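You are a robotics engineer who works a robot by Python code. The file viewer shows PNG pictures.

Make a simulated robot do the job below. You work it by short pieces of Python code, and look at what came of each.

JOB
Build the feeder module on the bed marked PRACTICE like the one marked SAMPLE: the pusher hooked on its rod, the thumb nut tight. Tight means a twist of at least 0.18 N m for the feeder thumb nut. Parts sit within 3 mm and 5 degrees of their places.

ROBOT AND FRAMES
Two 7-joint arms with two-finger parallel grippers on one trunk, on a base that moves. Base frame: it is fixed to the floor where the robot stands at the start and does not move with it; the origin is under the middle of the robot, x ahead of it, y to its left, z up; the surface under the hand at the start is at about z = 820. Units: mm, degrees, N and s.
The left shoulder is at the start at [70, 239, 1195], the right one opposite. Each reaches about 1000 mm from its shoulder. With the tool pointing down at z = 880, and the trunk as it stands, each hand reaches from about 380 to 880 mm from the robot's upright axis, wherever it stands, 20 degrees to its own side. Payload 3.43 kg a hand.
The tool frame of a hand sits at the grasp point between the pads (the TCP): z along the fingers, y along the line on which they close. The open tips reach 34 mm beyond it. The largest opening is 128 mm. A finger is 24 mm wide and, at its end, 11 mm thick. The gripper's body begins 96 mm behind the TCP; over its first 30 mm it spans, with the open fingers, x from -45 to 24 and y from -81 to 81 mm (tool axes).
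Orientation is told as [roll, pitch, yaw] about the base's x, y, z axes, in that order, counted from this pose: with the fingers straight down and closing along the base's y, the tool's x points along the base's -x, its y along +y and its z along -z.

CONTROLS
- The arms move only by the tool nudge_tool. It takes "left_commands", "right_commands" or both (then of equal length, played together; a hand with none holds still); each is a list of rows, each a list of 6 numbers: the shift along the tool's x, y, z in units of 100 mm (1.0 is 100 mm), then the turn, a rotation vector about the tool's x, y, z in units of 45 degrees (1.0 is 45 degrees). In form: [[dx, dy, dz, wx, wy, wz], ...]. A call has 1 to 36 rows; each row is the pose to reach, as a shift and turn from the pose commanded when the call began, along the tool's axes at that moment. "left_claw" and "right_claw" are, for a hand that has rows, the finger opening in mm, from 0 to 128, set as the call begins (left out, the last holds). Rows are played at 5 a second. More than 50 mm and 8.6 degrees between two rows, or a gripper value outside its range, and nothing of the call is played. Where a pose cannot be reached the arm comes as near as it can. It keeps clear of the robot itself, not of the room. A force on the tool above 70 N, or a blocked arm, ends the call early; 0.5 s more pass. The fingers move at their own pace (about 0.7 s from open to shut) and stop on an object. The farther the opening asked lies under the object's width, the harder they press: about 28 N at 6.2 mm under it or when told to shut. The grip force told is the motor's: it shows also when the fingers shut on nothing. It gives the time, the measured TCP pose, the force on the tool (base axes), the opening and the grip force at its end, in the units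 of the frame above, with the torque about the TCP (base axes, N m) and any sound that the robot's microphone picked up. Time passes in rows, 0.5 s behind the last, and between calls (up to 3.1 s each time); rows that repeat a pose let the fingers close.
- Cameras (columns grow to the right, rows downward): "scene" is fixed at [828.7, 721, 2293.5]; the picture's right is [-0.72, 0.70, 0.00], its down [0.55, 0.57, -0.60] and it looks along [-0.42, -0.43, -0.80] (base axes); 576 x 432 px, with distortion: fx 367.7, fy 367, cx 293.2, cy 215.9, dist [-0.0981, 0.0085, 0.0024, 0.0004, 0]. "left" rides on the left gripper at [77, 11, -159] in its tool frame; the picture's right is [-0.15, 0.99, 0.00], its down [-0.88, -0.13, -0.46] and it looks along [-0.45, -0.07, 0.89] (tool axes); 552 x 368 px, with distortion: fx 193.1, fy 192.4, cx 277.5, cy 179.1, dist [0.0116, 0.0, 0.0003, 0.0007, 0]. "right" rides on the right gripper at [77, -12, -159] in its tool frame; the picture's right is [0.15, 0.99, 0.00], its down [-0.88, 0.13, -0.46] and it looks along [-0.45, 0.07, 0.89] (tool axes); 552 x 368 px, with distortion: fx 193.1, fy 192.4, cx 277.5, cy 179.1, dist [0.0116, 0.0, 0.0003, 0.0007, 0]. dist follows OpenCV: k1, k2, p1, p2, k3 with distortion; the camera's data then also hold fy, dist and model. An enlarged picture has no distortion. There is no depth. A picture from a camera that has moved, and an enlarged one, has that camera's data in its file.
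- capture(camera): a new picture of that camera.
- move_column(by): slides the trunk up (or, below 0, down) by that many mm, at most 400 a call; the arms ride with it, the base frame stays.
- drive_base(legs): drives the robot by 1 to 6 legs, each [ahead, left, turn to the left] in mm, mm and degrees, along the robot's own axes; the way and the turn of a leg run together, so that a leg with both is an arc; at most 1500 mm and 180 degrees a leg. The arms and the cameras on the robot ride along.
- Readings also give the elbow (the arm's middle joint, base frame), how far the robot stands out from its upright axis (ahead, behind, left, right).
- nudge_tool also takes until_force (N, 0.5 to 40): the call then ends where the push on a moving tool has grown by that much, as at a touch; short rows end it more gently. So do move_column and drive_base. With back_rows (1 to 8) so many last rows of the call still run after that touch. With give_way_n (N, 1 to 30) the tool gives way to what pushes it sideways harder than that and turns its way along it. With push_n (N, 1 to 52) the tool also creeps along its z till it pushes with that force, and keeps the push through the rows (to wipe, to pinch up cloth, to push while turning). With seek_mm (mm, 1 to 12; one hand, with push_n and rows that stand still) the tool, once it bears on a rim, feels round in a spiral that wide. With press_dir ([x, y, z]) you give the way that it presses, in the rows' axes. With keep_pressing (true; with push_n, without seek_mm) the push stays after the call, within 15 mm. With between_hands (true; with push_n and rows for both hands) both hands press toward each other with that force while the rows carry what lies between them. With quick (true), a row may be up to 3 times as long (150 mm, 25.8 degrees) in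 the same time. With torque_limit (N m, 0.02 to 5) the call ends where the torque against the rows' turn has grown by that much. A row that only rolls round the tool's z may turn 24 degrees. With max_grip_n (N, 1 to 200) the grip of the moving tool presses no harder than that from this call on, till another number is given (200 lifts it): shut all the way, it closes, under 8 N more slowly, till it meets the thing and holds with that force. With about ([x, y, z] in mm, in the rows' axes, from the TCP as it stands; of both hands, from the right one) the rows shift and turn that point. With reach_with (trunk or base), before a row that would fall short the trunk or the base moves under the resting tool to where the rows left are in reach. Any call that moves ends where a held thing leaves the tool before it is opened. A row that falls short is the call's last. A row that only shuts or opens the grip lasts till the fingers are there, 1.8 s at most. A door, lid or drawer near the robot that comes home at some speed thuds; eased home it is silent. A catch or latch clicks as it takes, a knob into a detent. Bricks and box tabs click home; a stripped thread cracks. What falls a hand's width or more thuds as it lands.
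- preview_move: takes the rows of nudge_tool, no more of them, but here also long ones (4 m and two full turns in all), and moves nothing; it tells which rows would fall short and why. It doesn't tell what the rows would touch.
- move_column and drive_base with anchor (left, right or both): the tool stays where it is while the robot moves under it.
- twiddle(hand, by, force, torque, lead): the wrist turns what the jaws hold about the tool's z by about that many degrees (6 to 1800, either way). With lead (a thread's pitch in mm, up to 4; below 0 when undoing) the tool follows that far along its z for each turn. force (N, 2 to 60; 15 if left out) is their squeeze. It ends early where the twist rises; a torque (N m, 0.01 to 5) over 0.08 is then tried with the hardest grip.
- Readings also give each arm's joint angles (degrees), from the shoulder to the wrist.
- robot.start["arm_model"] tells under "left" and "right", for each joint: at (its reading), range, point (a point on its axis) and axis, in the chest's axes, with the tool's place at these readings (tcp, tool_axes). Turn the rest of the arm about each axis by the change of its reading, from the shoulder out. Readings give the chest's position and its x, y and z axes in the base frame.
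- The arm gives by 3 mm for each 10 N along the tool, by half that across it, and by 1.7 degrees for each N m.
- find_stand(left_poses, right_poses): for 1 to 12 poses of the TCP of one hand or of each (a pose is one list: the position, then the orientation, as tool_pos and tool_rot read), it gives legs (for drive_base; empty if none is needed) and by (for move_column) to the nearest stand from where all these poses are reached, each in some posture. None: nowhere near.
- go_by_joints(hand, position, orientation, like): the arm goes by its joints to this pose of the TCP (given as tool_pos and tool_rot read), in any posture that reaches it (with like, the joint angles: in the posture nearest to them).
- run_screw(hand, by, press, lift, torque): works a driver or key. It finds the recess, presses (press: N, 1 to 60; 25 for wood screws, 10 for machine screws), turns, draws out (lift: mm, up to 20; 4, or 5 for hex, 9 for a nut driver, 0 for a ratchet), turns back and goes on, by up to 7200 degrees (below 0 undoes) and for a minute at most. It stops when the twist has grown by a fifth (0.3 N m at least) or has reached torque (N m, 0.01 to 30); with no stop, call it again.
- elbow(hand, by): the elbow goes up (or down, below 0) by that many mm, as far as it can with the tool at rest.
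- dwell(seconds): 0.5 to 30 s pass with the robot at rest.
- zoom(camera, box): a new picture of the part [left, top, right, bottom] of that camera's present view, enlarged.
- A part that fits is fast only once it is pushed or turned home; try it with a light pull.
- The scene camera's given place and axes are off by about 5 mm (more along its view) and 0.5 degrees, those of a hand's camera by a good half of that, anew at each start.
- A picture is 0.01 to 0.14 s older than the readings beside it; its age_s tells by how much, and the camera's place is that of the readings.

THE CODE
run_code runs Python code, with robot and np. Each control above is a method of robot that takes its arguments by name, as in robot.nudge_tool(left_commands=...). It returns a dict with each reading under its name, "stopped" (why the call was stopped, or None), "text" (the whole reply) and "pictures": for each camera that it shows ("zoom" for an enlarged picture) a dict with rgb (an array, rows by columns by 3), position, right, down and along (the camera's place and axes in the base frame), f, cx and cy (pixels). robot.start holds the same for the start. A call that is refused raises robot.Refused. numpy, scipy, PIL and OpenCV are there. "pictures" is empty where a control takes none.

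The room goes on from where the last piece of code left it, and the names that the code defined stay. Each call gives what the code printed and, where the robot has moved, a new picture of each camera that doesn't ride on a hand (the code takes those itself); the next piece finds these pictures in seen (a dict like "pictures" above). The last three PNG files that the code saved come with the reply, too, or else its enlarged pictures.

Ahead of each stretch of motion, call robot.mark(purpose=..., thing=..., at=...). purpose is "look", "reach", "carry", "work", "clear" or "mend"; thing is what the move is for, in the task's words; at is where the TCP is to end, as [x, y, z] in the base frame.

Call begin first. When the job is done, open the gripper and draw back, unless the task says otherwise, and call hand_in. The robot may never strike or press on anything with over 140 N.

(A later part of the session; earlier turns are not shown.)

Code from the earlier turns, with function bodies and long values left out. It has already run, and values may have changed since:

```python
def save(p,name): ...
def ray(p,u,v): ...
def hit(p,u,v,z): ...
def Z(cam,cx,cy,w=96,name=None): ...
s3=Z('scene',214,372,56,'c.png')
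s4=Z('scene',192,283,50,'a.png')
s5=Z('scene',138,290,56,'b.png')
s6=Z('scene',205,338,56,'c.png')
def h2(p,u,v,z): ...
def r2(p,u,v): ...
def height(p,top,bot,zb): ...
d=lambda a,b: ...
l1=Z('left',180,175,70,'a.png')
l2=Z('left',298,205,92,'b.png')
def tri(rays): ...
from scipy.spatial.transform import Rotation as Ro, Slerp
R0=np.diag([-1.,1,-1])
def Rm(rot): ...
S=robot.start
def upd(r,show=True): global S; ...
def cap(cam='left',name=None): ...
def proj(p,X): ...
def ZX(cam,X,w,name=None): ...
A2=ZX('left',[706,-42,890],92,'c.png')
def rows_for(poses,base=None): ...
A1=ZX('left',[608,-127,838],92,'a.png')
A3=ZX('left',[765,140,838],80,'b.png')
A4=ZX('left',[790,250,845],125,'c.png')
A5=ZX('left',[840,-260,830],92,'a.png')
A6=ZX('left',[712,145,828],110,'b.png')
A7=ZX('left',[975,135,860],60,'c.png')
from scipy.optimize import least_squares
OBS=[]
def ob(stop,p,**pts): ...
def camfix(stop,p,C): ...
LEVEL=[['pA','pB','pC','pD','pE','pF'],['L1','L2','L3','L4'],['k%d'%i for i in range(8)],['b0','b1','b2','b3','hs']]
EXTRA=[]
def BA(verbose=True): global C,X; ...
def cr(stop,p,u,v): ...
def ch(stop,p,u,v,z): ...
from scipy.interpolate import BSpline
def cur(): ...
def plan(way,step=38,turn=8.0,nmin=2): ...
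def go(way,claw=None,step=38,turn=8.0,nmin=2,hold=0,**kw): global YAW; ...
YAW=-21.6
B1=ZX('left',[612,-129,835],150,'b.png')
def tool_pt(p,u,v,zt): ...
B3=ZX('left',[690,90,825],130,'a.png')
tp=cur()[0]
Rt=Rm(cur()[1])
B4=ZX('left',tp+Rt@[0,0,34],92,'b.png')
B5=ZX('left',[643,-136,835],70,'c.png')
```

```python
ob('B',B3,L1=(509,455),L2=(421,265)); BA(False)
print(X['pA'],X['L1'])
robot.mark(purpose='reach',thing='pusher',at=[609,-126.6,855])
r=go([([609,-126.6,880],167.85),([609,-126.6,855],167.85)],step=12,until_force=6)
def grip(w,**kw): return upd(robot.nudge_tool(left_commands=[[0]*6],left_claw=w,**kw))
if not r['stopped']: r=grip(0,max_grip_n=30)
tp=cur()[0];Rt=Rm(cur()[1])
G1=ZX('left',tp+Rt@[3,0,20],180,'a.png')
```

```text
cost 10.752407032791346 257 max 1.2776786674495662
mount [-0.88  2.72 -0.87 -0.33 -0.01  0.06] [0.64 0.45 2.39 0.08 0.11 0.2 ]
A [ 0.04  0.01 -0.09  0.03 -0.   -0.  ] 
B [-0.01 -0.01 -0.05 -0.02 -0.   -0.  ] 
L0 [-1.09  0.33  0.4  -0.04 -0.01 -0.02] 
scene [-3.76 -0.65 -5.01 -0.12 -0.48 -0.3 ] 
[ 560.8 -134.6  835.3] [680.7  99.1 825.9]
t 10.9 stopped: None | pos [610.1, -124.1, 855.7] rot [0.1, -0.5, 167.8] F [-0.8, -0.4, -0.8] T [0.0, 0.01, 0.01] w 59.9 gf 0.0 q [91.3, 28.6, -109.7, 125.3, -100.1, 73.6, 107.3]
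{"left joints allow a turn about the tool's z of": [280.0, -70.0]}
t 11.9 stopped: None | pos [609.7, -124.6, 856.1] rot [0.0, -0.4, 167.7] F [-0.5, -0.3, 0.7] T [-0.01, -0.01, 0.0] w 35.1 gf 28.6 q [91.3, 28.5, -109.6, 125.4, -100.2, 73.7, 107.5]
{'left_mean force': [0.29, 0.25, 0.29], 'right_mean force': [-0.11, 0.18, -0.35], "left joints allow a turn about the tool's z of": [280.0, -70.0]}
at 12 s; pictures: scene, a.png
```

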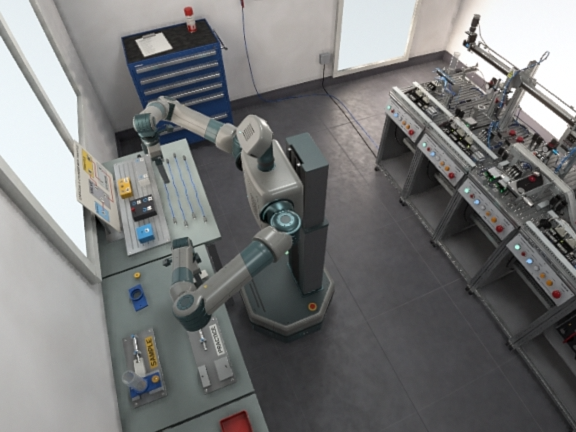

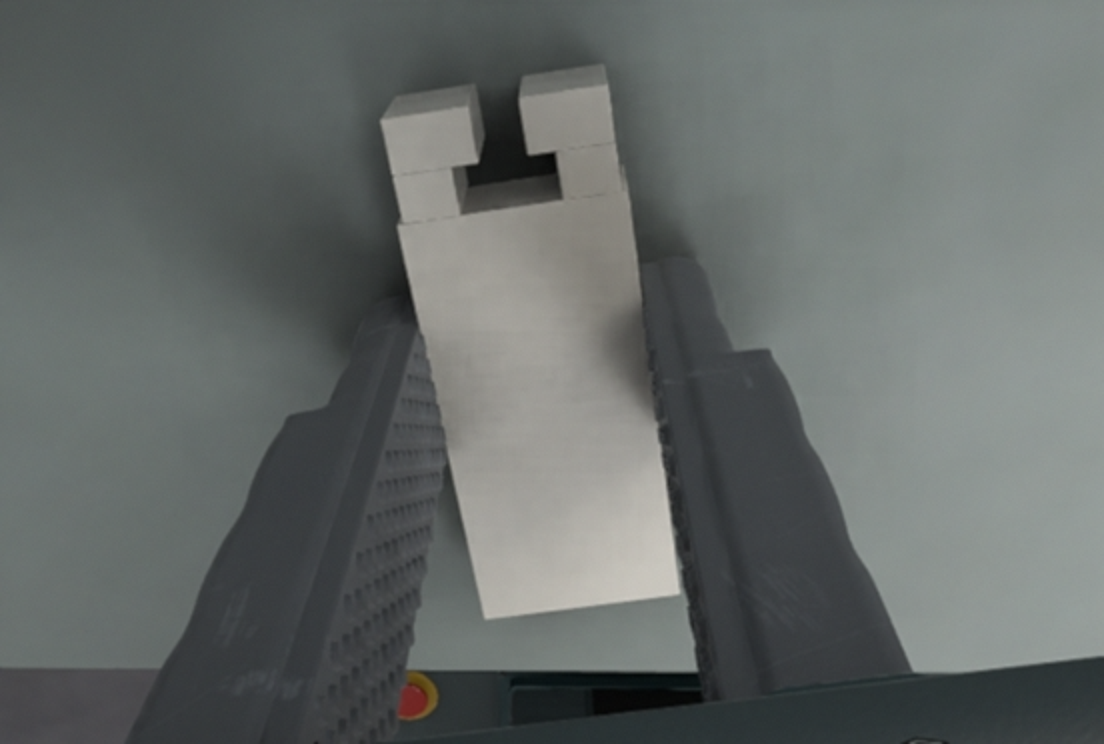

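```python
PM=dict(pA=(-45,18),pB=(-45,-18),pC=(30,-18),pD=(30,18),pE=(46,17),pF=(46,-17))
def fit_in_tool(p,model,uv,z0,tilt_sig=1.0):
    o,Rc=camfix('none',p,C); Rt=Rm(p['tr']); o=Rt.T@(o-p['tp'])
    D={k:Rt.T@Rc@r2(p,*v)[1] for k,v in uv.items()}
    def res(x):
        Rr=Ro.from_rotvec(x[3:],degrees=True).as_matrix()
        return np.r_[np.concatenate([np.cross(x[:3]+Rr@np.r_[model[k],0][:3]-o,D[k]) for k in D])/.15,x[3:5]/tilt_sig]
    so=least_squares(res,[0,0,z0,0,0,0]); print('in tool',so.x.round(2).tolist(),'cost',round(so.cost,2)); return so.x
xp=fit_in_tool(G1,PM,dict(pF=(380,120),pE=(607,83),pC=(397,224),pD=(629,191),pB=(485,619),pA=(679,594)),21)
head,e=tri([cr('scene',s6,593,664),cr('A',A3,654,357)]); print('head',head,e)
U=np.array([np.cos(np.radians(68.63)),np.sin(np.radians(68.63)),0]); Wv=np.array([U[1],-U[0],0])
m=(X['k1']+X['k4'])/2; print('head in bed',(head-m)@U,(head-m)@Wv)
Rt=Rm([0,0,68.63]); slot=xp[:3]+[33.5,0,0]
tg=m+U*((head-m)@U)-Rt@slot; tg[2]=893; print(tg)
way=[([605,-124,930],167),([585,40,950],125),([tg[0],tg[1],945],68.63),(tg,68.63)]
Q=plan(way); print(len(Q),min(np.linalg.norm((q[:3]+Rm(q[3:])@[a,b,0])[:2]-[706.5,-40.5]) for q in Q for a,b in [(46,18),(46,-18),(-45,18),(-45,-18),(12,45),(12,-45),(46,0)])-25)
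```

```text
in tool [-0.35, 1.52, 20.91, -0.2, 0.62, -0.05] cost 2.72
head [775.3 160.  834.5] [0.01, 0.01]
head in bed -59.53046773724687 -0.14263293095059534
[788.9 190.2 893. ]
16 39.94578239069301
at 12 s; pictures: none, as the robot has not moved
```

```python
robot.mark(purpose='carry',thing='pusher',at=[789,190,864])
way=[([603,-124,930],167),([575,55,950],122),([tg[0],tg[1],945],68.63),(tg,68.63)]
r=go(way,hold=1)
cap('left','a.png')
tp=cur()[0];Rt=Rm(cur()[1])
C1=ZX('left',tp+Rt@[0,0,20],220,'b.png'); C2=ZX('left',tp+Rt@[42,0,20],92,'c.png')
```

```text
left hand would fall short: row 7 (row 7: joint 4 at its end (1 is at the shoulder); short by 10.0 mm and 3.0 degrees; another posture of the arm reaches the last pose; with reach_with the robot looks for a place from which the rows are in reach)
Traceback (most recent call last):
  File "code17", line 4, in <module>
    r=go(way,hold=1)
  File "code13", line 25, in go
    if 'every row' not in pv: print(pv); raise RuntimeError('short')
                                         ^^^^^^^^^^^^^^^^^^^^^^^^^^^
RuntimeError: short
at 12 s; pictures: scene
```

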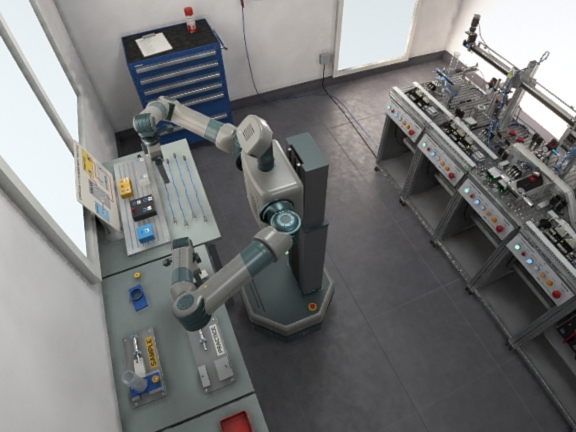

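```python
def tube_clear(Q,pts):
    best=1e9
    for q in Q:
        for a in pts:
            x=q[:3]+Rm(q[3:])@a
            best=min(best,np.hypot(max(0,np.linalg.norm(x[:2]-[706.5,-40.5])-25),max(0,x[2]-951)))
    return best
way=[([609,-124,990],160),([670,10,1060],115),([tg[0],tg[1],990],70),(tg,68.63)]
c=tube_clear(plan(way,step=5),[(a,b,39) for a,b in [(46,18),(46,-18),(-45,18),(-45,-18),(12,35),(12,-35),(46,0),(0,0)]]); print(c)
assert c>30
robot.mark(purpose='carry',thing='pusher',at=[789,190,864])
r=go(way,hold=1)
cap('left','a.png')
tp=cur()[0];Rt=Rm(cur()[1])
C1=ZX('left',tp+Rt@[0,0,20],220,'b.png'); C2=ZX('left',tp+Rt@[42,0,20],92,'c.png')
```

```text
31.468185879778684
t 16.9 stopped: None | pos [789.4, 189.2, 891.2] rot [0.0, 0.1, 68.8] F [0.0, 0.6, -0.9] T [0.0, -0.01, 0.0] w 35.1 gf 27.7 q [93.3, 73.3, -104.5, 113.5, -93.8, 79.0, -49.0]
{"left joints allow a turn about the tool's z of": [120.0, -220.0]}
at 17 s; pictures: scene, a.png, b.png, c.png
```

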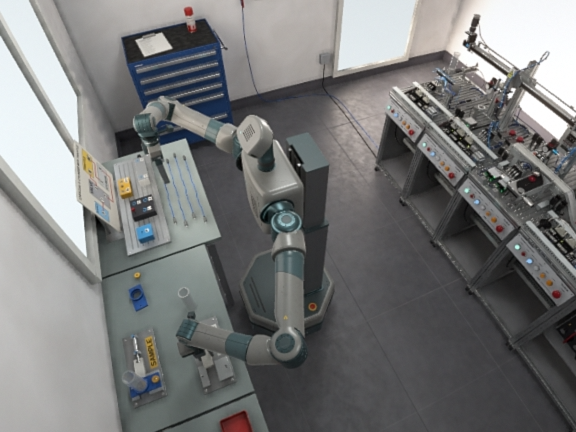

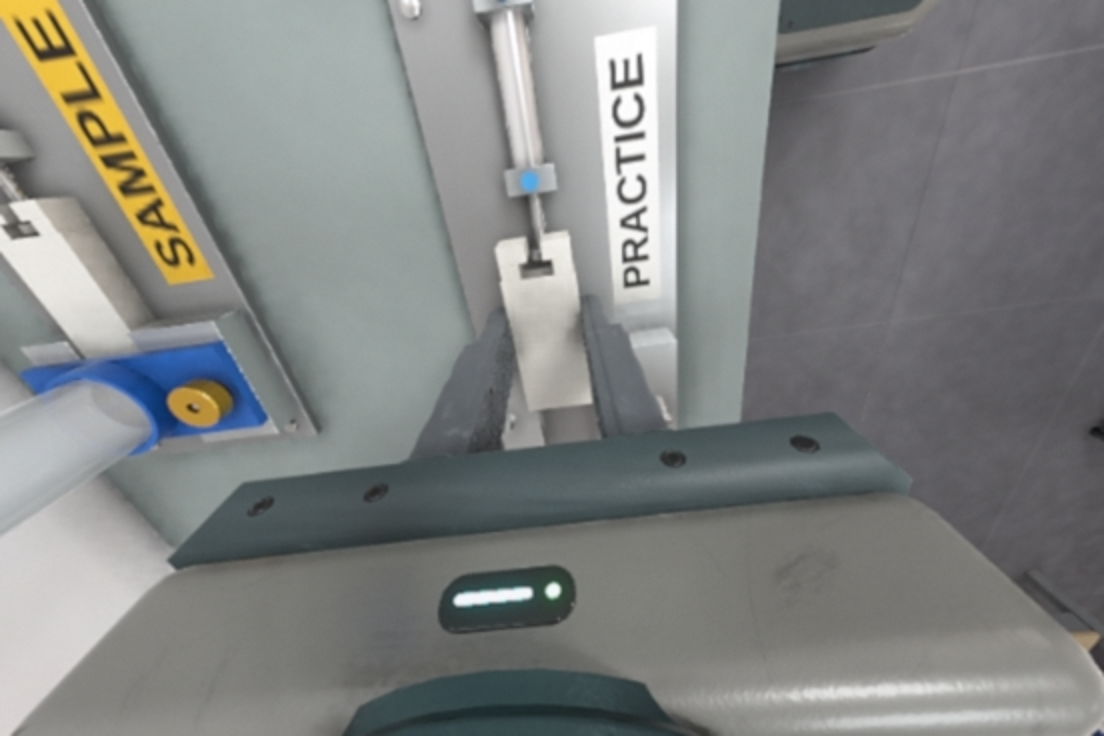

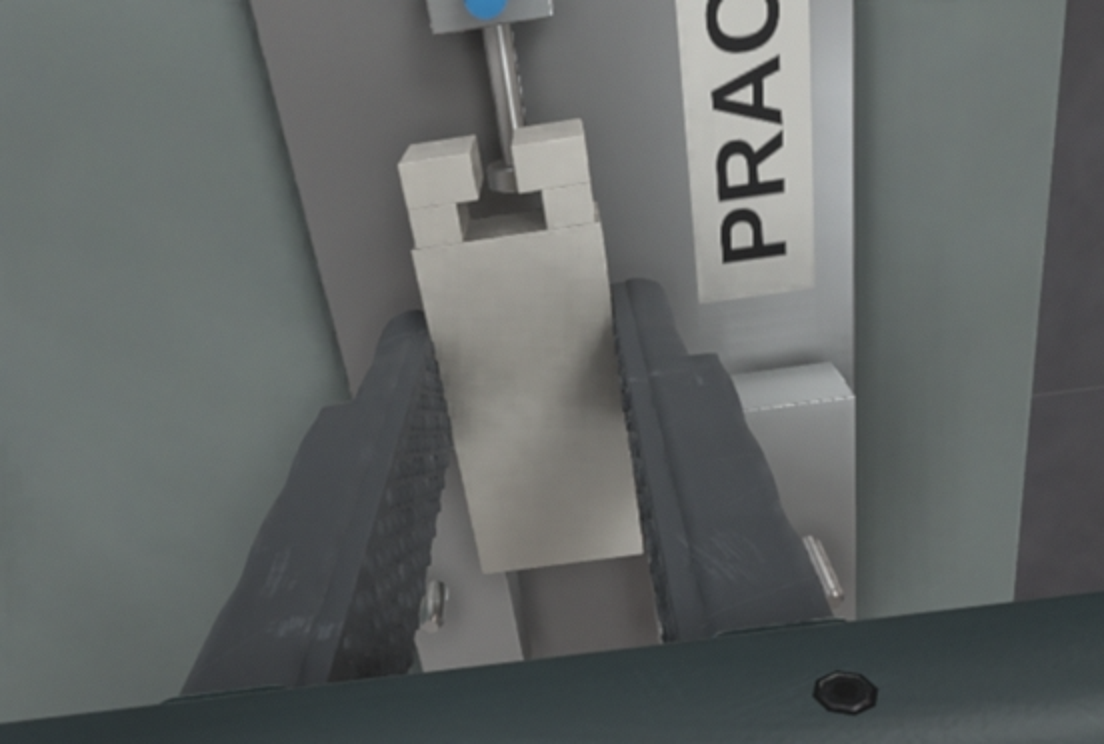

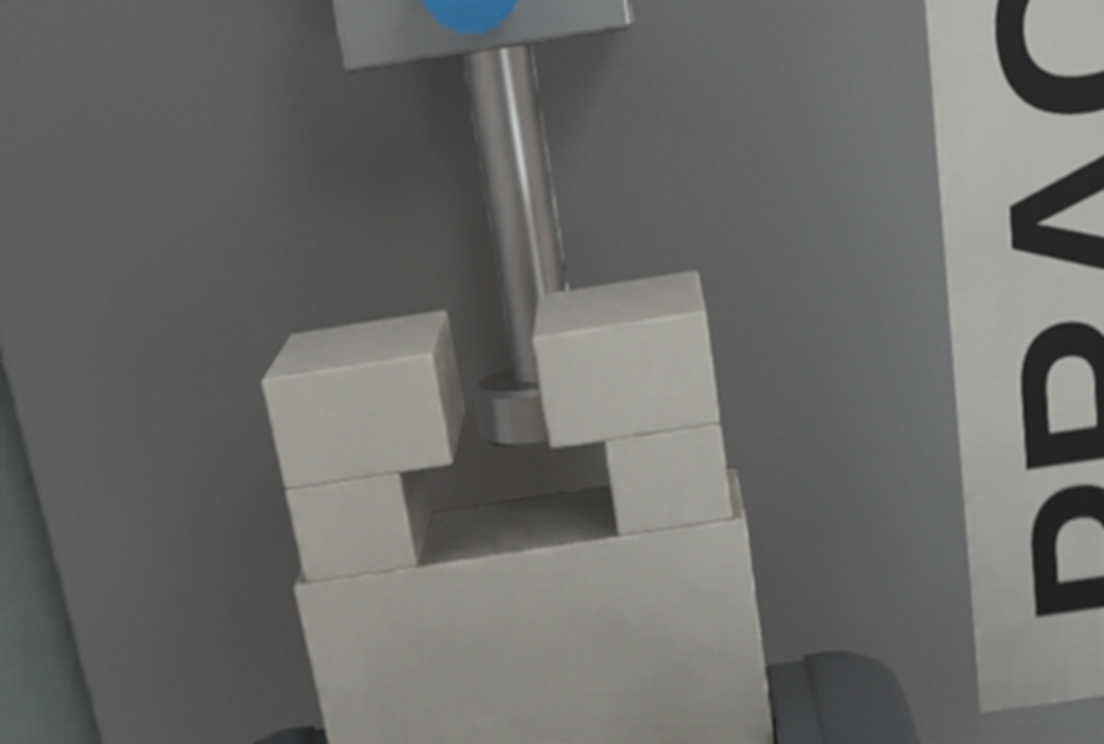

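```python
C3=ZX('left',[735,140,830],240,'a.png'); C4=ZX('left',[800,250,850],140,'b.png'); C5=ZX('left',[1010,90,850],220,'c.png')
xp=fit_in_tool(C1,PM,dict(pF=(398,164),pE=(585,135),pC=(412,251),pD=(601,222),pB=(483,574),pA=(642,553)),21)
```

```text
in tool [-2.08, -1.05, 19.26, 0.54, 0.59, -0.1] cost 1.25
at 17 s; pictures: a.png, b.png, c.png
```

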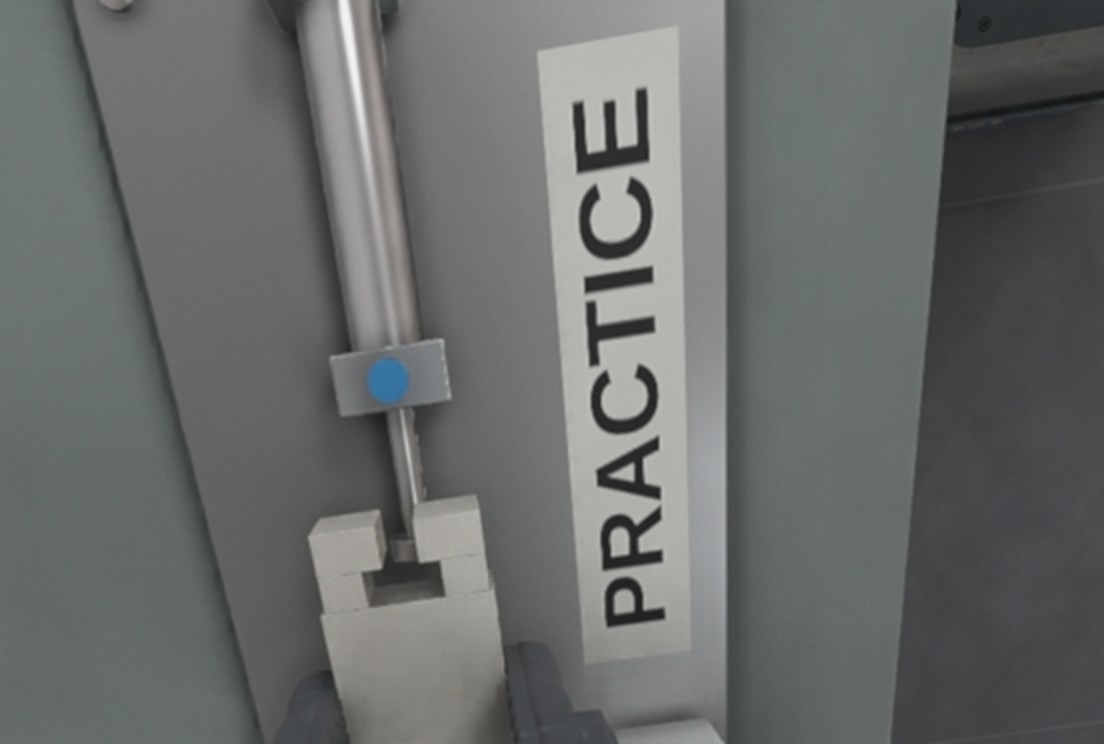

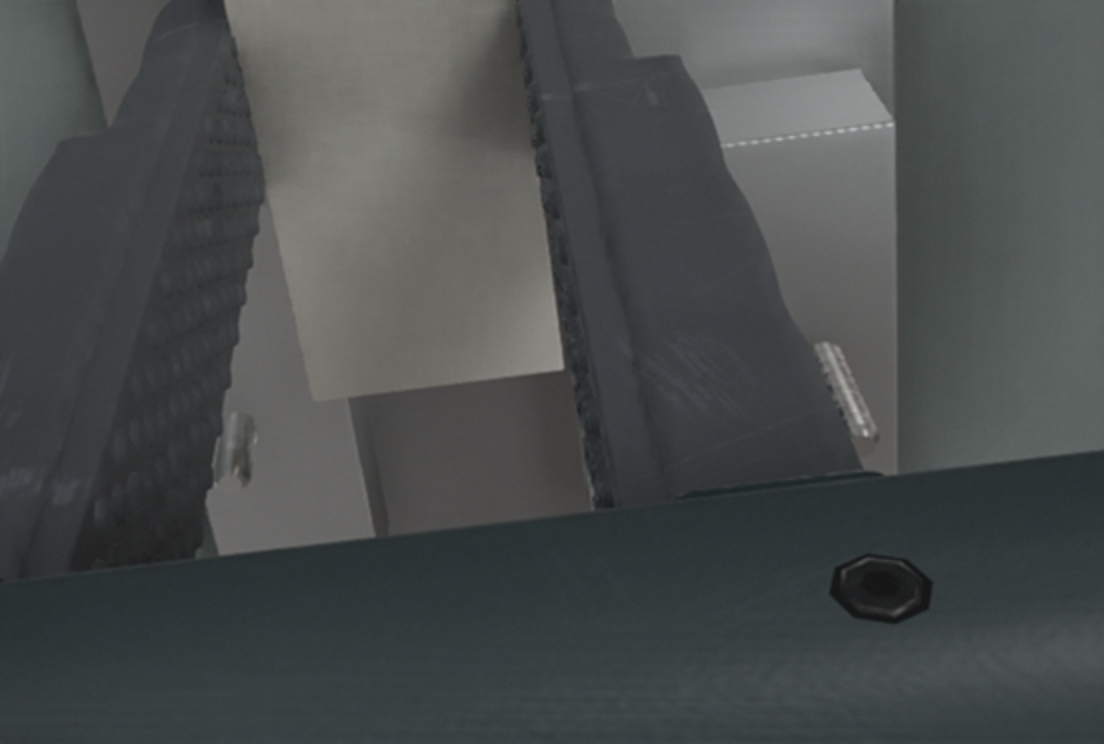

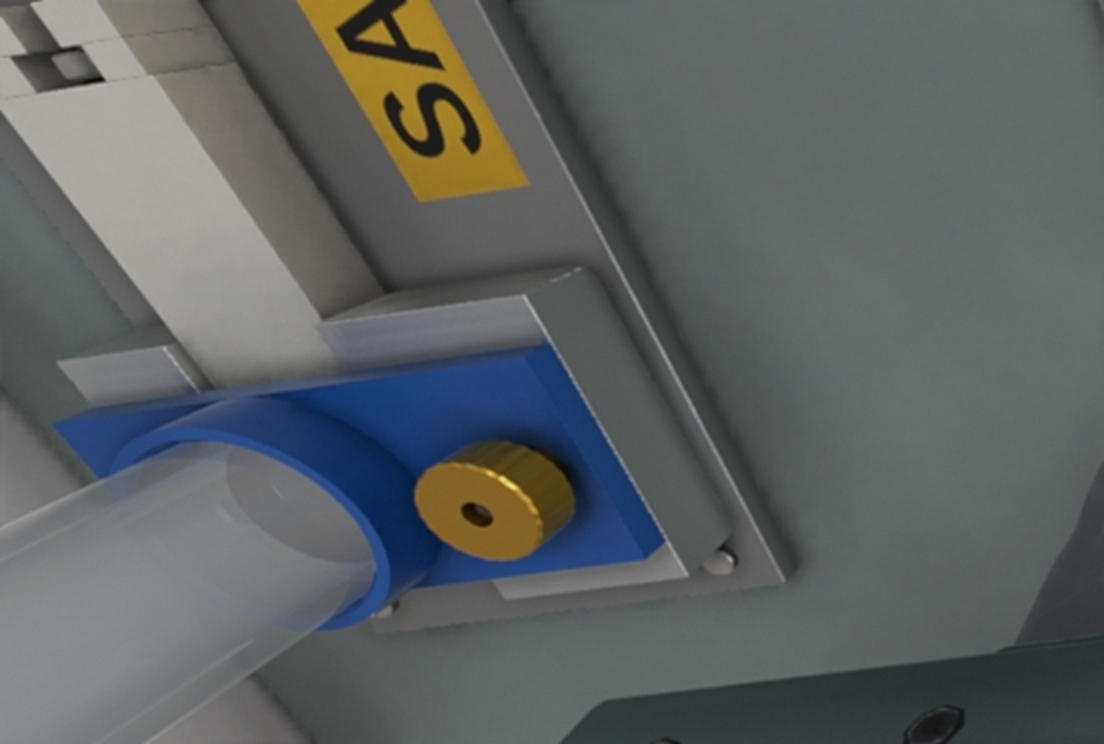

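```python
r=robot.capture(camera='left'); print([k for k in r], r['text'][:400])
for n,p in dict(l1=l1,A1=A1,A5=A5,B1=B1,B3=B3,G1=G1,C1=C1,C2=C2,C3=C3,C4=C4).items():
    Rt=Rm(p['tr'])
    with np.printoptions(precision=4): print(n,(Rt.T@(p['position']-p['tp'])).round(1),Rt.T@p['right'],Rt.T@p['along'],p['position'])
```

```text
['stopped', 'text', 'taken', 'pictures'] taken
l1 [  77.5   10.8 -157.4] [-0.1464  0.9892 -0.0013] [-0.4535 -0.0659  0.8888] [ 430.6  136.1 1242.1]
A1 [  76.9   10.9 -158.6] [-0.146   0.9893  0.001 ] [-0.449  -0.0671  0.891 ] [ 609.1  -79.1 1242.6]
A5 [  76.9   10.9 -158.6] [-0.146   0.9893  0.001 ] [-0.449  -0.0671  0.891 ] [ 609.1  -79.1 1242.6]
B1 [  76.9   11.6 -159.9] [-0.1468  0.9892  0.0006] [-0.45   -0.0673  0.8904] [ 677.4 -155.9 1055. ]
B3 [  76.9   11.6 -159.9] [-0.1468  0.9892  0.0006] [-0.45   -0.0673  0.8904] [ 677.4 -155.9 1055. ]
G1 [  77.8   13.  -158.3] [-0.1472  0.9892 -0.0012] [-0.4509 -0.066   0.8901] [ 684.  -154.1 1013.9]
C1 [  76.    10.7 -160.2] [-0.1438  0.9896  0.0014] [-0.4508 -0.0669  0.8901] [ 752.1  122.5 1051.5]
C2 [  76.    10.7 -160.2] [-0.1438  0.9896  0.0014] [-0.4508 -0.0669  0.8901] [ 752.1  122.5 1051.5]
C3 [  76.    10.7 -160.2] [-0.1438  0.9896  0.0014] [-0.4508 -0.0669  0.8901] [ 752.1  122.5 1051.5]
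C4 [  76.    10.7 -160.2] [-0.1438  0.9896  0.0014] [-0.4508 -0.0669  0.8901] [ 752.1  122.5 1051.5]
at 17 s; pictures: none, as the robot has not moved
```

```python
Mpos=np.array([77,11,-159.]); _r=np.array([-0.1460,0.9893,0]); _a=np.array([-0.4508,-0.0666,0.8901]); _a/=np.linalg.norm(_a); _r-=_a*(_r@_a); _r/=np.linalg.norm(_r)
Mrot=np.c_[_r,np.cross(_a,_r),_a]
def eul(Rt): return Ro.from_matrix(Rt@R0).as_euler('xyz',degrees=True)
def norm_pic(p):
    if 'raw' in p: return p
    p['raw']={k:np.array(p[k]) for k in('position','right','down','along','tp','tr')}
    Rc=Ro.from_matrix(np.c_[p['right'],p['down'],p['along']]@Mrot.T); tc=p['position']-Rc.apply(Mpos)
    Rt=Ro.from_matrix([Rc.as_matrix(),Rm(p['tr'])]).mean().as_matrix(); tp=(tc+p['tp'])/2
    p['tp']=tp;p['tr']=eul(Rt);p['position']=tp+Rt@Mpos; p['right'],p['down'],p['along']=(Rt@Mrot).T
    return p
for p in (l1,l2,A1,A2,A3,A4,A5,A6,A7,B1,B3,B4,B5,G1,C1,C2,C3,C4,C5): norm_pic(p)
_ZX=ZX
def ZX(cam,Xw,w,name=None):
    q=_ZX(cam,Xw,w,name); return norm_pic(q) if cam=='left' else q
ob('C',C3,L1=(678,26),L2=(537,51),L3=(692,650),L4=(584,664),port=(388,381))
ob('C',C4,k5=(894,124),stud=(866,438),pin=(231,480))
import inspect
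def BA(verbose=True):
    global C,X
    names=sorted({o[2] for o in OBS}); stops=['mount']+sorted({o[0] for o in OBS})
    D=[r2(p,*uv) for _,p,_,uv in OBS]
    names=[n for n in names if len({o[0] for o in OBS if o[2]==n})>1]
    X0=np.array([tri([D[i] for i,o in enumerate(OBS) if o[2]==n])[0] for n in names])
    sig={s:np.array([.55]*3+[.1]*3) for s in stops}; sig['mount']=np.array([2.5]*3+[.3]*3); sig['scene']=np.array([6.]*3+[.5]*3); sig['L0']=np.array([2,2,.6,.1,.1,.2])
    def un(x): return {s:x[6*i:6*i+6] for i,s in enumerate(stops)}, dict(zip(names,x[6*len(stops):].reshape(-1,3)))
    def res(x):
        C,X=un(x); out=[]; cache={}
        for (s,p,n,uv),(o,dd) in zip(OBS,D):
            if n not in X: continue
            if s not in cache: cache[s]=camfix(s,p,C)
            o2,Rc=cache[s]
            out+=list(np.cross(X[n]-o2,Rc@dd)/(0.35 if s=='scene' else 0.2))
        for s in stops: out+=list(C[s]/sig[s])
        for g in LEVEL:
            zz=np.array([X[n][2] for n in g if n in X]); out+=list((zz-zz.mean())/.05)
        for f in EXTRA: out+=list(f(C,X))
        return np.array(out)
    so=least_squares(res,np.r_[np.zeros(6*len(stops)),X0.ravel()])
    C,X=un(so.x); sd,sx=un(np.sqrt(np.diag(np.linalg.inv(so.jac.T@so.jac))))
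    print('cost',so.cost,len(so.fun),'max',np.abs(so.fun).max())
    with np.printoptions(precision=2):
        for s in stops: print(s,C[s],sd[s] if s=='mount' else '')
        if verbose:
            for n in (names if verbose is True else verbose): print(n,X[n],sx[n])
def tool_pt(p,u,v,zt,CC=None):
    o,Rc=camfix('none',p,CC or C); dd=Rc@r2(p,u,v)[1]; Rt=Rm(p['tr'])
    o=Rt.T@(o-p['tp']); dd=Rt.T@dd
    return o+dd*(zt-o[2])/dd[2]
def fing(CC,X):
    a=tool_pt(B4,146,290,34,CC); b=tool_pt(B4,839,190,34,CC)
    return [(a[1]+b[1])/2/.2,((a[0]+b[0])/2-12)/.5,(a[0]-b[0])/.3]
EXTRA[:]=[fing]
BA(['L1','k1','k4','stud','pin','port','pA','nut'])
print(fing(C,X))
def pose(stop,p):
    n=C[stop]; return p['tp']+n[:3], Ro.from_rotvec(n[3:],degrees=True).as_matrix()@Rm(p['tr'])
xp=fit_in_tool(G1,PM,dict(pF=(380,120),pE=(607,83),pC=(397,224),pD=(629,191),pB=(485,619),pA=(679,594)),21,.3)
xp=fit_in_tool(C1,PM,dict(pF=(398,164),pE=(585,135),pC=(412,251),pD=(601,222),pB=(483,574),pA=(642,553)),21,.3)
def bedframe():
    global U,Wv,m
    v=X['L3']+X['L4']-X['L1']-X['L2']+X['k2']+X['k7']+X['k3']+X['k6']-X['k1']-X['k4']-X['k0']-X['k5']; v[2]=0
    U=v/np.linalg.norm(v); Wv=np.array([U[1],-U[0],0]); m=(X['k1']+X['k4'])/2
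    print('bed yaw',np.degrees(np.arctan2(U[1],U[0])))
bedframe()
def bed(x): return np.array([(x-m)@U,(x-m)@Wv,x[2]])
np.set_printoptions(precision=2)
tp,Rt=pose('C',C1); print('tool',tp,eul(Rt))
for uv in [(399,473),(416,567),(606,439),(617,534),(431,354),(533,339)]: print('slot',bed(tp+Rt@tool_pt(C2,*uv,xp[2])))
Rp=Ro.from_rotvec(xp[3:],degrees=True).as_matrix()
for k in PM: print(k,bed(tp+Rt@(xp[:3]+Rp@np.r_[PM[k],0])))
head,e=tri([cr('scene',s6,593,664),cr('A',A3,654,357)]); print('head',bed(head),e,'port',bed(X['port']))
for uv,z in [((520,391),7),((528,443),0),((478,390),0),((484,440),0),((467,60),0),((535,55),0),((500,290),0),((566,285),0)]: print(uv,bed(ch('C',C2,*uv,head[2]+z)))
for uv in [(348,399),(375,536)]: print('blk edge',bed(ch('C',C4,*uv,m[2])))
print([bed(X[k]) for k in ('k1','k2','k4','k7','stud','pin')])
```

```text
cost 23.378470526423083 290 max 1.8557706220384196
mount [-1.31  3.14 -0.91 -0.33  0.1   0.12] [0.56 0.37 1.45 0.08 0.11 0.11]
A [-0.1  -0.23 -0.45 -0.04  0.02 -0.  ] 
B [ 0.2  -0.08 -0.1  -0.03 -0.   -0.02] 
C [-0.03  0.26  0.43 -0.    0.04  0.01] 
L0 [-0.46  0.7   0.16 -0.01 -0.   -0.08] 
scene [-3.56 -0.   -2.96 -0.09 -0.52 -0.35] 
L1 [681.04  99.41 824.82] [0.43 0.46 1.68]
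k1 [815.28 208.72 844.99] [0.64 0.66 1.68]
k4 [780.13 222.54 844.99] [0.62 0.66 1.68]
stud [757.66 273.42 869.54] [0.66 0.74 1.67]
pin [846.36 238.83 860.21] [0.71 0.72 1.71]
port [762.58 125.84 854.86] [0.49 0.5  1.73]
pA [ 560.68 -134.72  834.3 ] [0.51 0.45 1.71]
nut [ 802.61 -327.7   833.85] [0.83 0.93 2.13]
[np.float64(-0.12366516071205425), np.float64(0.16678527645088081), np.float64(0.24007400545509466)]
in tool [-1.35, -0.3, 20.82, -0.03, 0.32, -0.09] cost 3.96
in tool [-1.25, -0.32, 20.94, 0.15, 0.3, 0.04] cost 2.64
bed yaw 68.58738364860162
tool [789.74 189.87 892.21] [-0.    0.12 68.88]
slot [-63.02  10.62 871.35]
slot [-55.52  10.68 871.34]
slot [-63.29  -5.68 871.35]
slot [-55.83  -5.45 871.34]
slot [-71.54   6.54 871.37]
slot [-71.52  -1.31 871.37]
pA [ 19.24 -15.89 870.89]
pB [ 19.39  20.11 870.99]
pC [-55.6   20.44 871.54]
pD [-55.76 -15.56 871.45]
pE [-71.76 -14.49 871.57]
pF [-71.61  19.5  871.66]
head [-59.64  -0.16 833.44] [0.02, 0.02] port [-96.42   0.08 854.86]
(520, 391) [-61.95   2.36 840.44]
(528, 443) [-55.8    2.87 833.44]
(478, 390) [-61.26   6.66 833.44]
(484, 440) [-56.66   6.89 833.44]
(467, 60) [-89.19   2.78 833.44]
(535, 55) [-88.74  -3.14 833.44]
(500, 290) [-69.76   3.16 833.44]
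(566, 285) [-69.33  -2.84 833.44]
blk edge [ 37.3   18.76 844.99]
blk edge [ 65.9   18.8  844.99]
[array([ -0.01,  18.88, 844.99]), array([ 79.21,  18.9 , 844.99]), array([  0.01, -18.88, 844.99]), array([ 79.66, -18.73, 844.99]), array([ 39.18, -58.39, 869.54]), array([ 39.36,  36.82, 860.21])]
at 17 s; pictures: none, as the robot has not moved
```

```python
def rel(steps,claw=None,**kw):
    """steps: list of (world shift, world rotvec deg or yaw) from the commanded pose"""
    Rt=Rm([0,0,S['left_tool_rot'][2]]); rows=[]
    for dp,dr in steps:
        dr=[0,0,dr] if np.isscalar(dr) else dr
        rows.append([float(v) for v in np.r_[Rt.T@np.asarray(dp,float)/100,Rt.T@np.asarray(dr,float)/45]])
    if claw is not None: kw['left_claw']=claw
    return upd(robot.nudge_tool(left_commands=rows,**kw))
UP=np.array([0,0,1.])
r=rel([(-1.6*Wv-2*UP,-.15),(-2.4*Wv-4.5*UP,-.25),(-2.4*Wv-6*UP,-.25)])
tp=cur()[0];Rt=Rm(cur()[1])
D3=ZX('left',[735,140,830],240,'a.png'); D2=ZX('left',tp+Rt@[42,0,20],92,'b.png'); D4=ZX('left',[800,250,850],140,'c.png')
```

```text
t 17.9 stopped: None | pos [786.4, 190.7, 886.8] rot [0.1, 0.1, 68.8] F [0.3, -0.4, -0.3] T [-0.01, 0.0, 0.0] w 35.1 gf 27.9 q [92.7, 73.5, -104.7, 113.9, -94.3, 78.4, -48.7]
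{"left joints allow a turn about the tool's z of": [120.0, -220.0]}
at 18 s; pictures: scene, a.png, b.png, c.png
```

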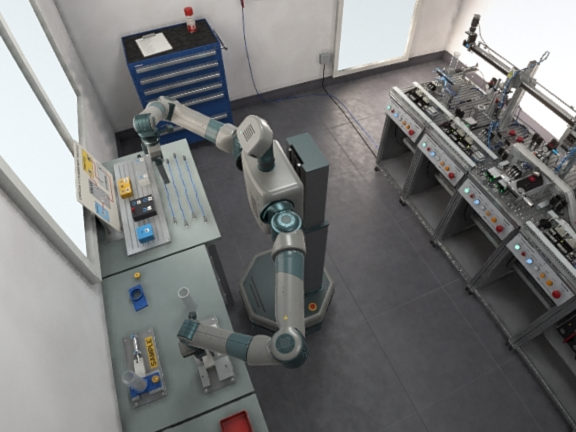

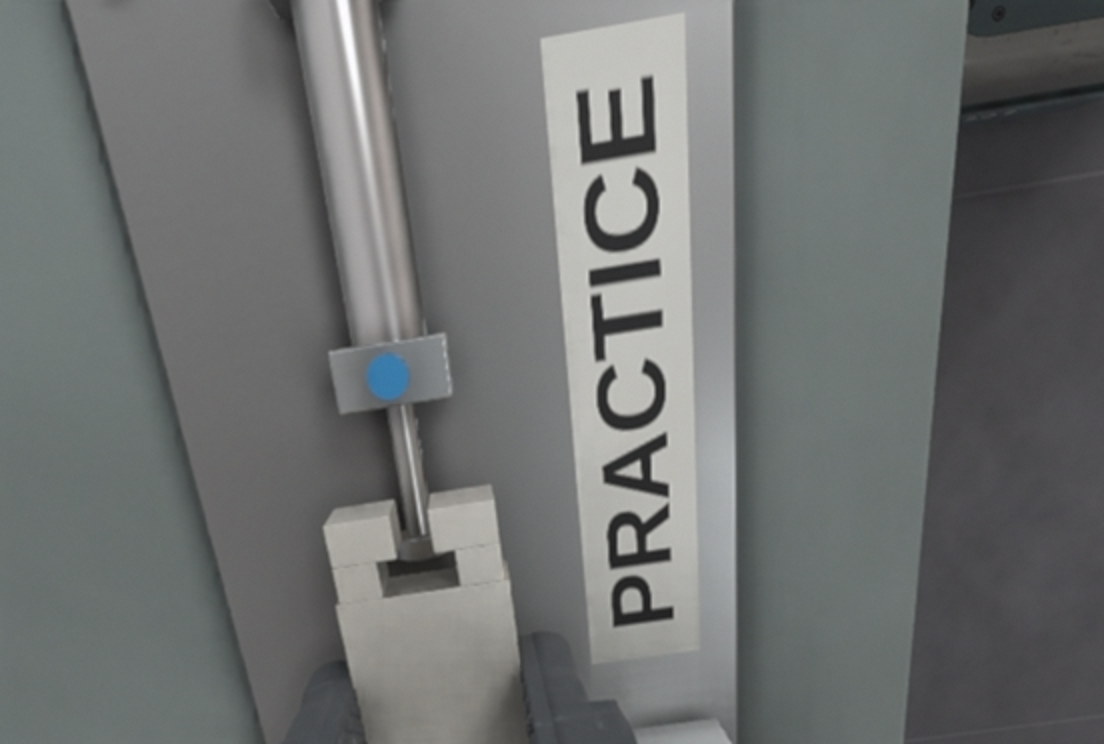

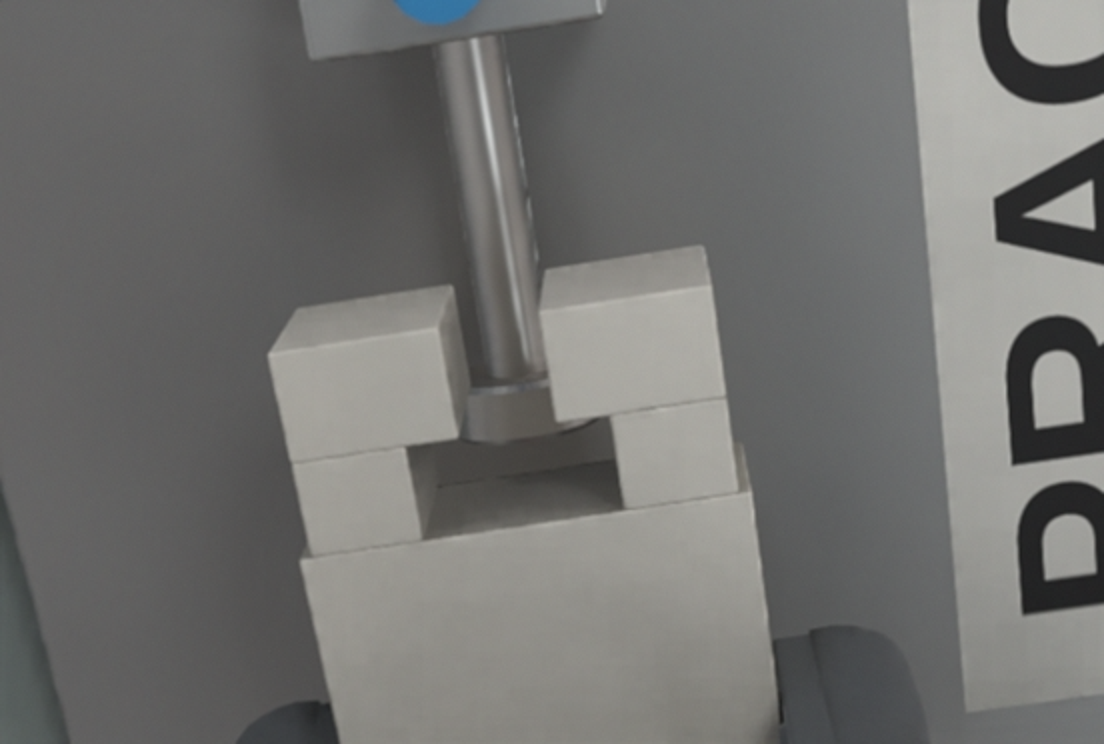

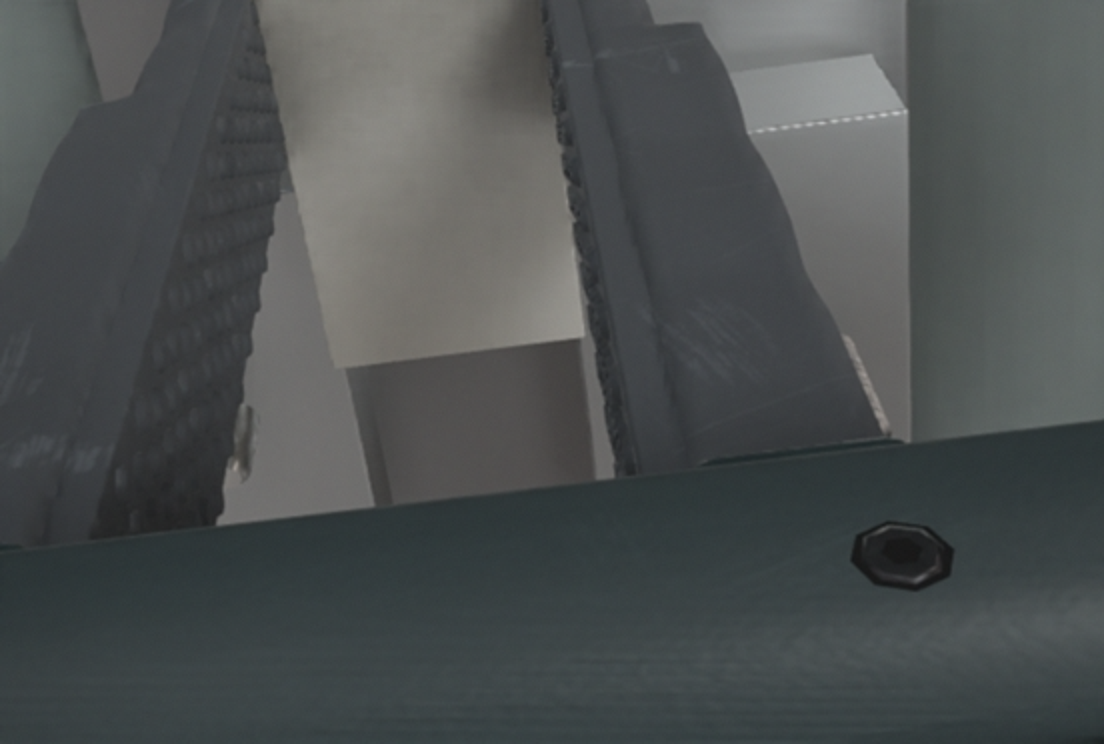

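```python
def locate(stop):
    O=[o for o in OBS if o[0]==stop and o[2] in X]
    def res(x):
        CC=dict(C);CC[stop]=x;out=[]
        for s,p,n,uv in O:
            o,Rc=camfix(s,p,CC); out+=list(np.cross(X[n]-o,Rc@r2(p,*uv)[1])/.2)
        return np.r_[out,x/np.array([.7]*3+[.12]*3)]
    so=least_squares(res,np.zeros(6)); C[stop]=so.x; tp,Rt=pose(stop,O[0][1]); print(stop,'corr',so.x,'cost',round(so.cost,1),'tool',tp,eul(Rt)); return tp,Rt
ob('D',D3,L1=(685,12),L2=(540,38),L3=(700,648),L4=(590,664),port=(388,377)); ob('D',D4,k5=(907,110))
tp,Rt=locate('D')
sl=bed(tp+Rt@(xp[:3]+Rp@[33.7,0,9])); fr=bed(tp+Rt@(xp[:3]+Rp@[-45,0,18])); print(sl,fr)
if abs(sl[0]+59.5)<.8 and abs(sl[1])<.7 and abs(fr[1])<.7:
    dxy=-(sl[0]+59.5)*U-(sl[1]+fr[1])/2*Wv
    r=rel([(dxy-z*UP,0) for z in [1.5,3,5,7,9,12,15,18,20,21.5,23,24,25,26]],until_force=5)
    tp=cur()[0];Rt=Rm(cur()[1]); E1=ZX('left',tp+Rt@[10,0,20],220,'a.png')
```

```text
D corr [ 0.66  0.08  0.3   0.04 -0.    0.08] cost 4.0 tool [786.92 190.61 886.7 ] [ 0.07  0.09 68.91]
[-59.77  -0.44 856.99] [ 18.86  -0.82 847.45]
at 18 s; pictures: none, as the robot has not moved
```

```python
dxy=.27*U+.65*Wv
r=rel([(dxy-z*UP,-.15) for z in [.7,1.5,3,5,7,9,12,15,18,20,21.5,23,24,25,26]],until_force=5)
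tp=cur()[0];Rt=Rm(cur()[1]); E1=ZX('left',tp+Rt@[10,0,20],220,'a.png')
```

```text
t 21.1 stopped: None | pos [786.9, 191.2, 864.3] rot [0.0, -0.4, 68.4] F [0.4, 0.7, 3.2] T [0.26, -0.06, 0.05] w 35.1 gf 28.0 q [90.1, 72.7, -105.3, 112.9, -96.4, 76.0, -48.9]
{"left joints allow a turn about the tool's z of": [120.0, -220.0]}
at 21 s; pictures: scene, a.png
```

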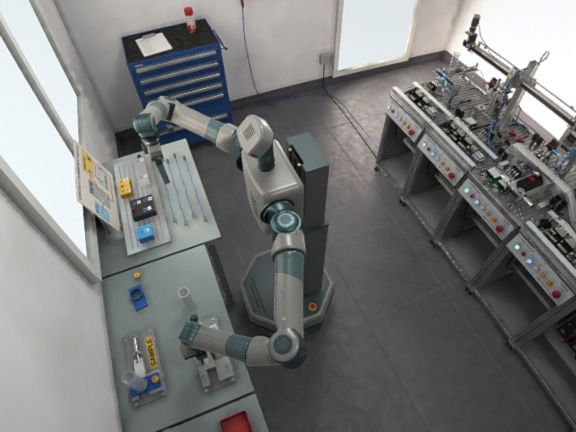

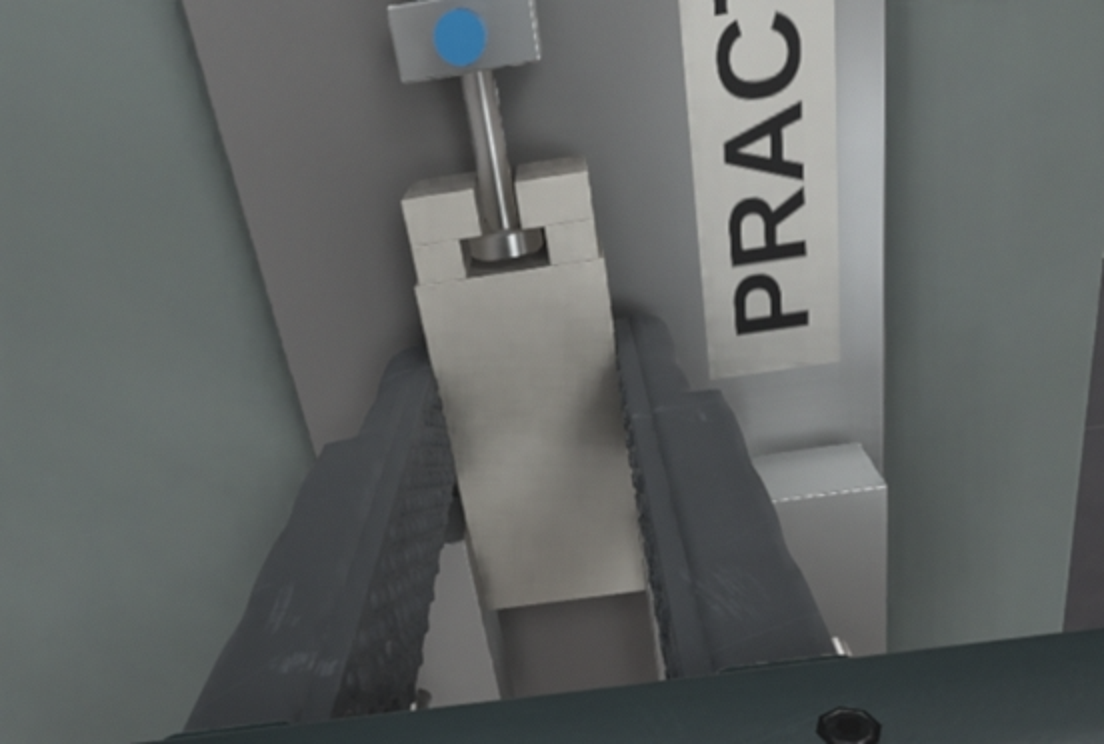

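```python
ring,e=tri([cr('scene',s5,543,503),cr('A',A5,612,407)]); 
v=X['b2']+X['b3']-X['b0']-X['b1']; v[2]=0; v/=np.linalg.norm(v); hy=np.degrees(np.arctan2(v[1],v[0])); print(ring,e,hy,X['b0'],(X['hs']-ring)@v,(X['b0']-ring)@v,(X['b2']-ring)@v)
robot.mark(purpose='clear',thing='pusher',at=[787,191,920])
r=grip(78)
g=ring+3*v
robot.mark(purpose='reach',thing='blue tube holder',at=[float(g[0]),float(g[1]),853])
r=go([([787,191,945],68.6),([860,-30,965],72),([g[0],g[1],940],hy),([g[0],g[1],885],hy)],hold=1)
cap('left','a.png')
F1=ZX('left',ring+10*v,220,'b.png'); F2=ZX('left',X['nut'],92,'c.png')
```

```text
[ 853.33 -247.25  835.97] [0.22, 0.22] 76.14322537740483 [ 869.73 -298.1   823.66] 58.707822648217835 -45.437327043614886 70.7026926782498
t 22.8 stopped: None | pos [787.4, 192.3, 863.7] rot [0.1, -0.4, 68.4] F [0.5, 0.0, 0.5] T [-0.03, -0.01, 0.01] w 77.6 gf 0.0 q [90.1, 72.8, -105.3, 113.0, -96.4, 76.2, -48.9]
{'left_mean force': [-0.02, 0.03, -0.41], 'right_mean force': [-0.13, -0.05, 0.1], "left joints allow a turn about the tool's z of": [120.0, -220.0]}
t 27.2 stopped: None | pos [854.0, -246.4, 884.6] rot [-0.4, 0.5, 76.1] F [0.1, 0.5, -0.1] T [0.02, 0.0, -0.01] w 77.6 gf 0.0 q [88.4, 15.4, -99.0, 69.2, -88.3, 80.0, -28.3]
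{"left joints allow a turn about the tool's z of": [140.0, -200.0]}
at 27 s; pictures: scene, a.png, b.png, c.png
```

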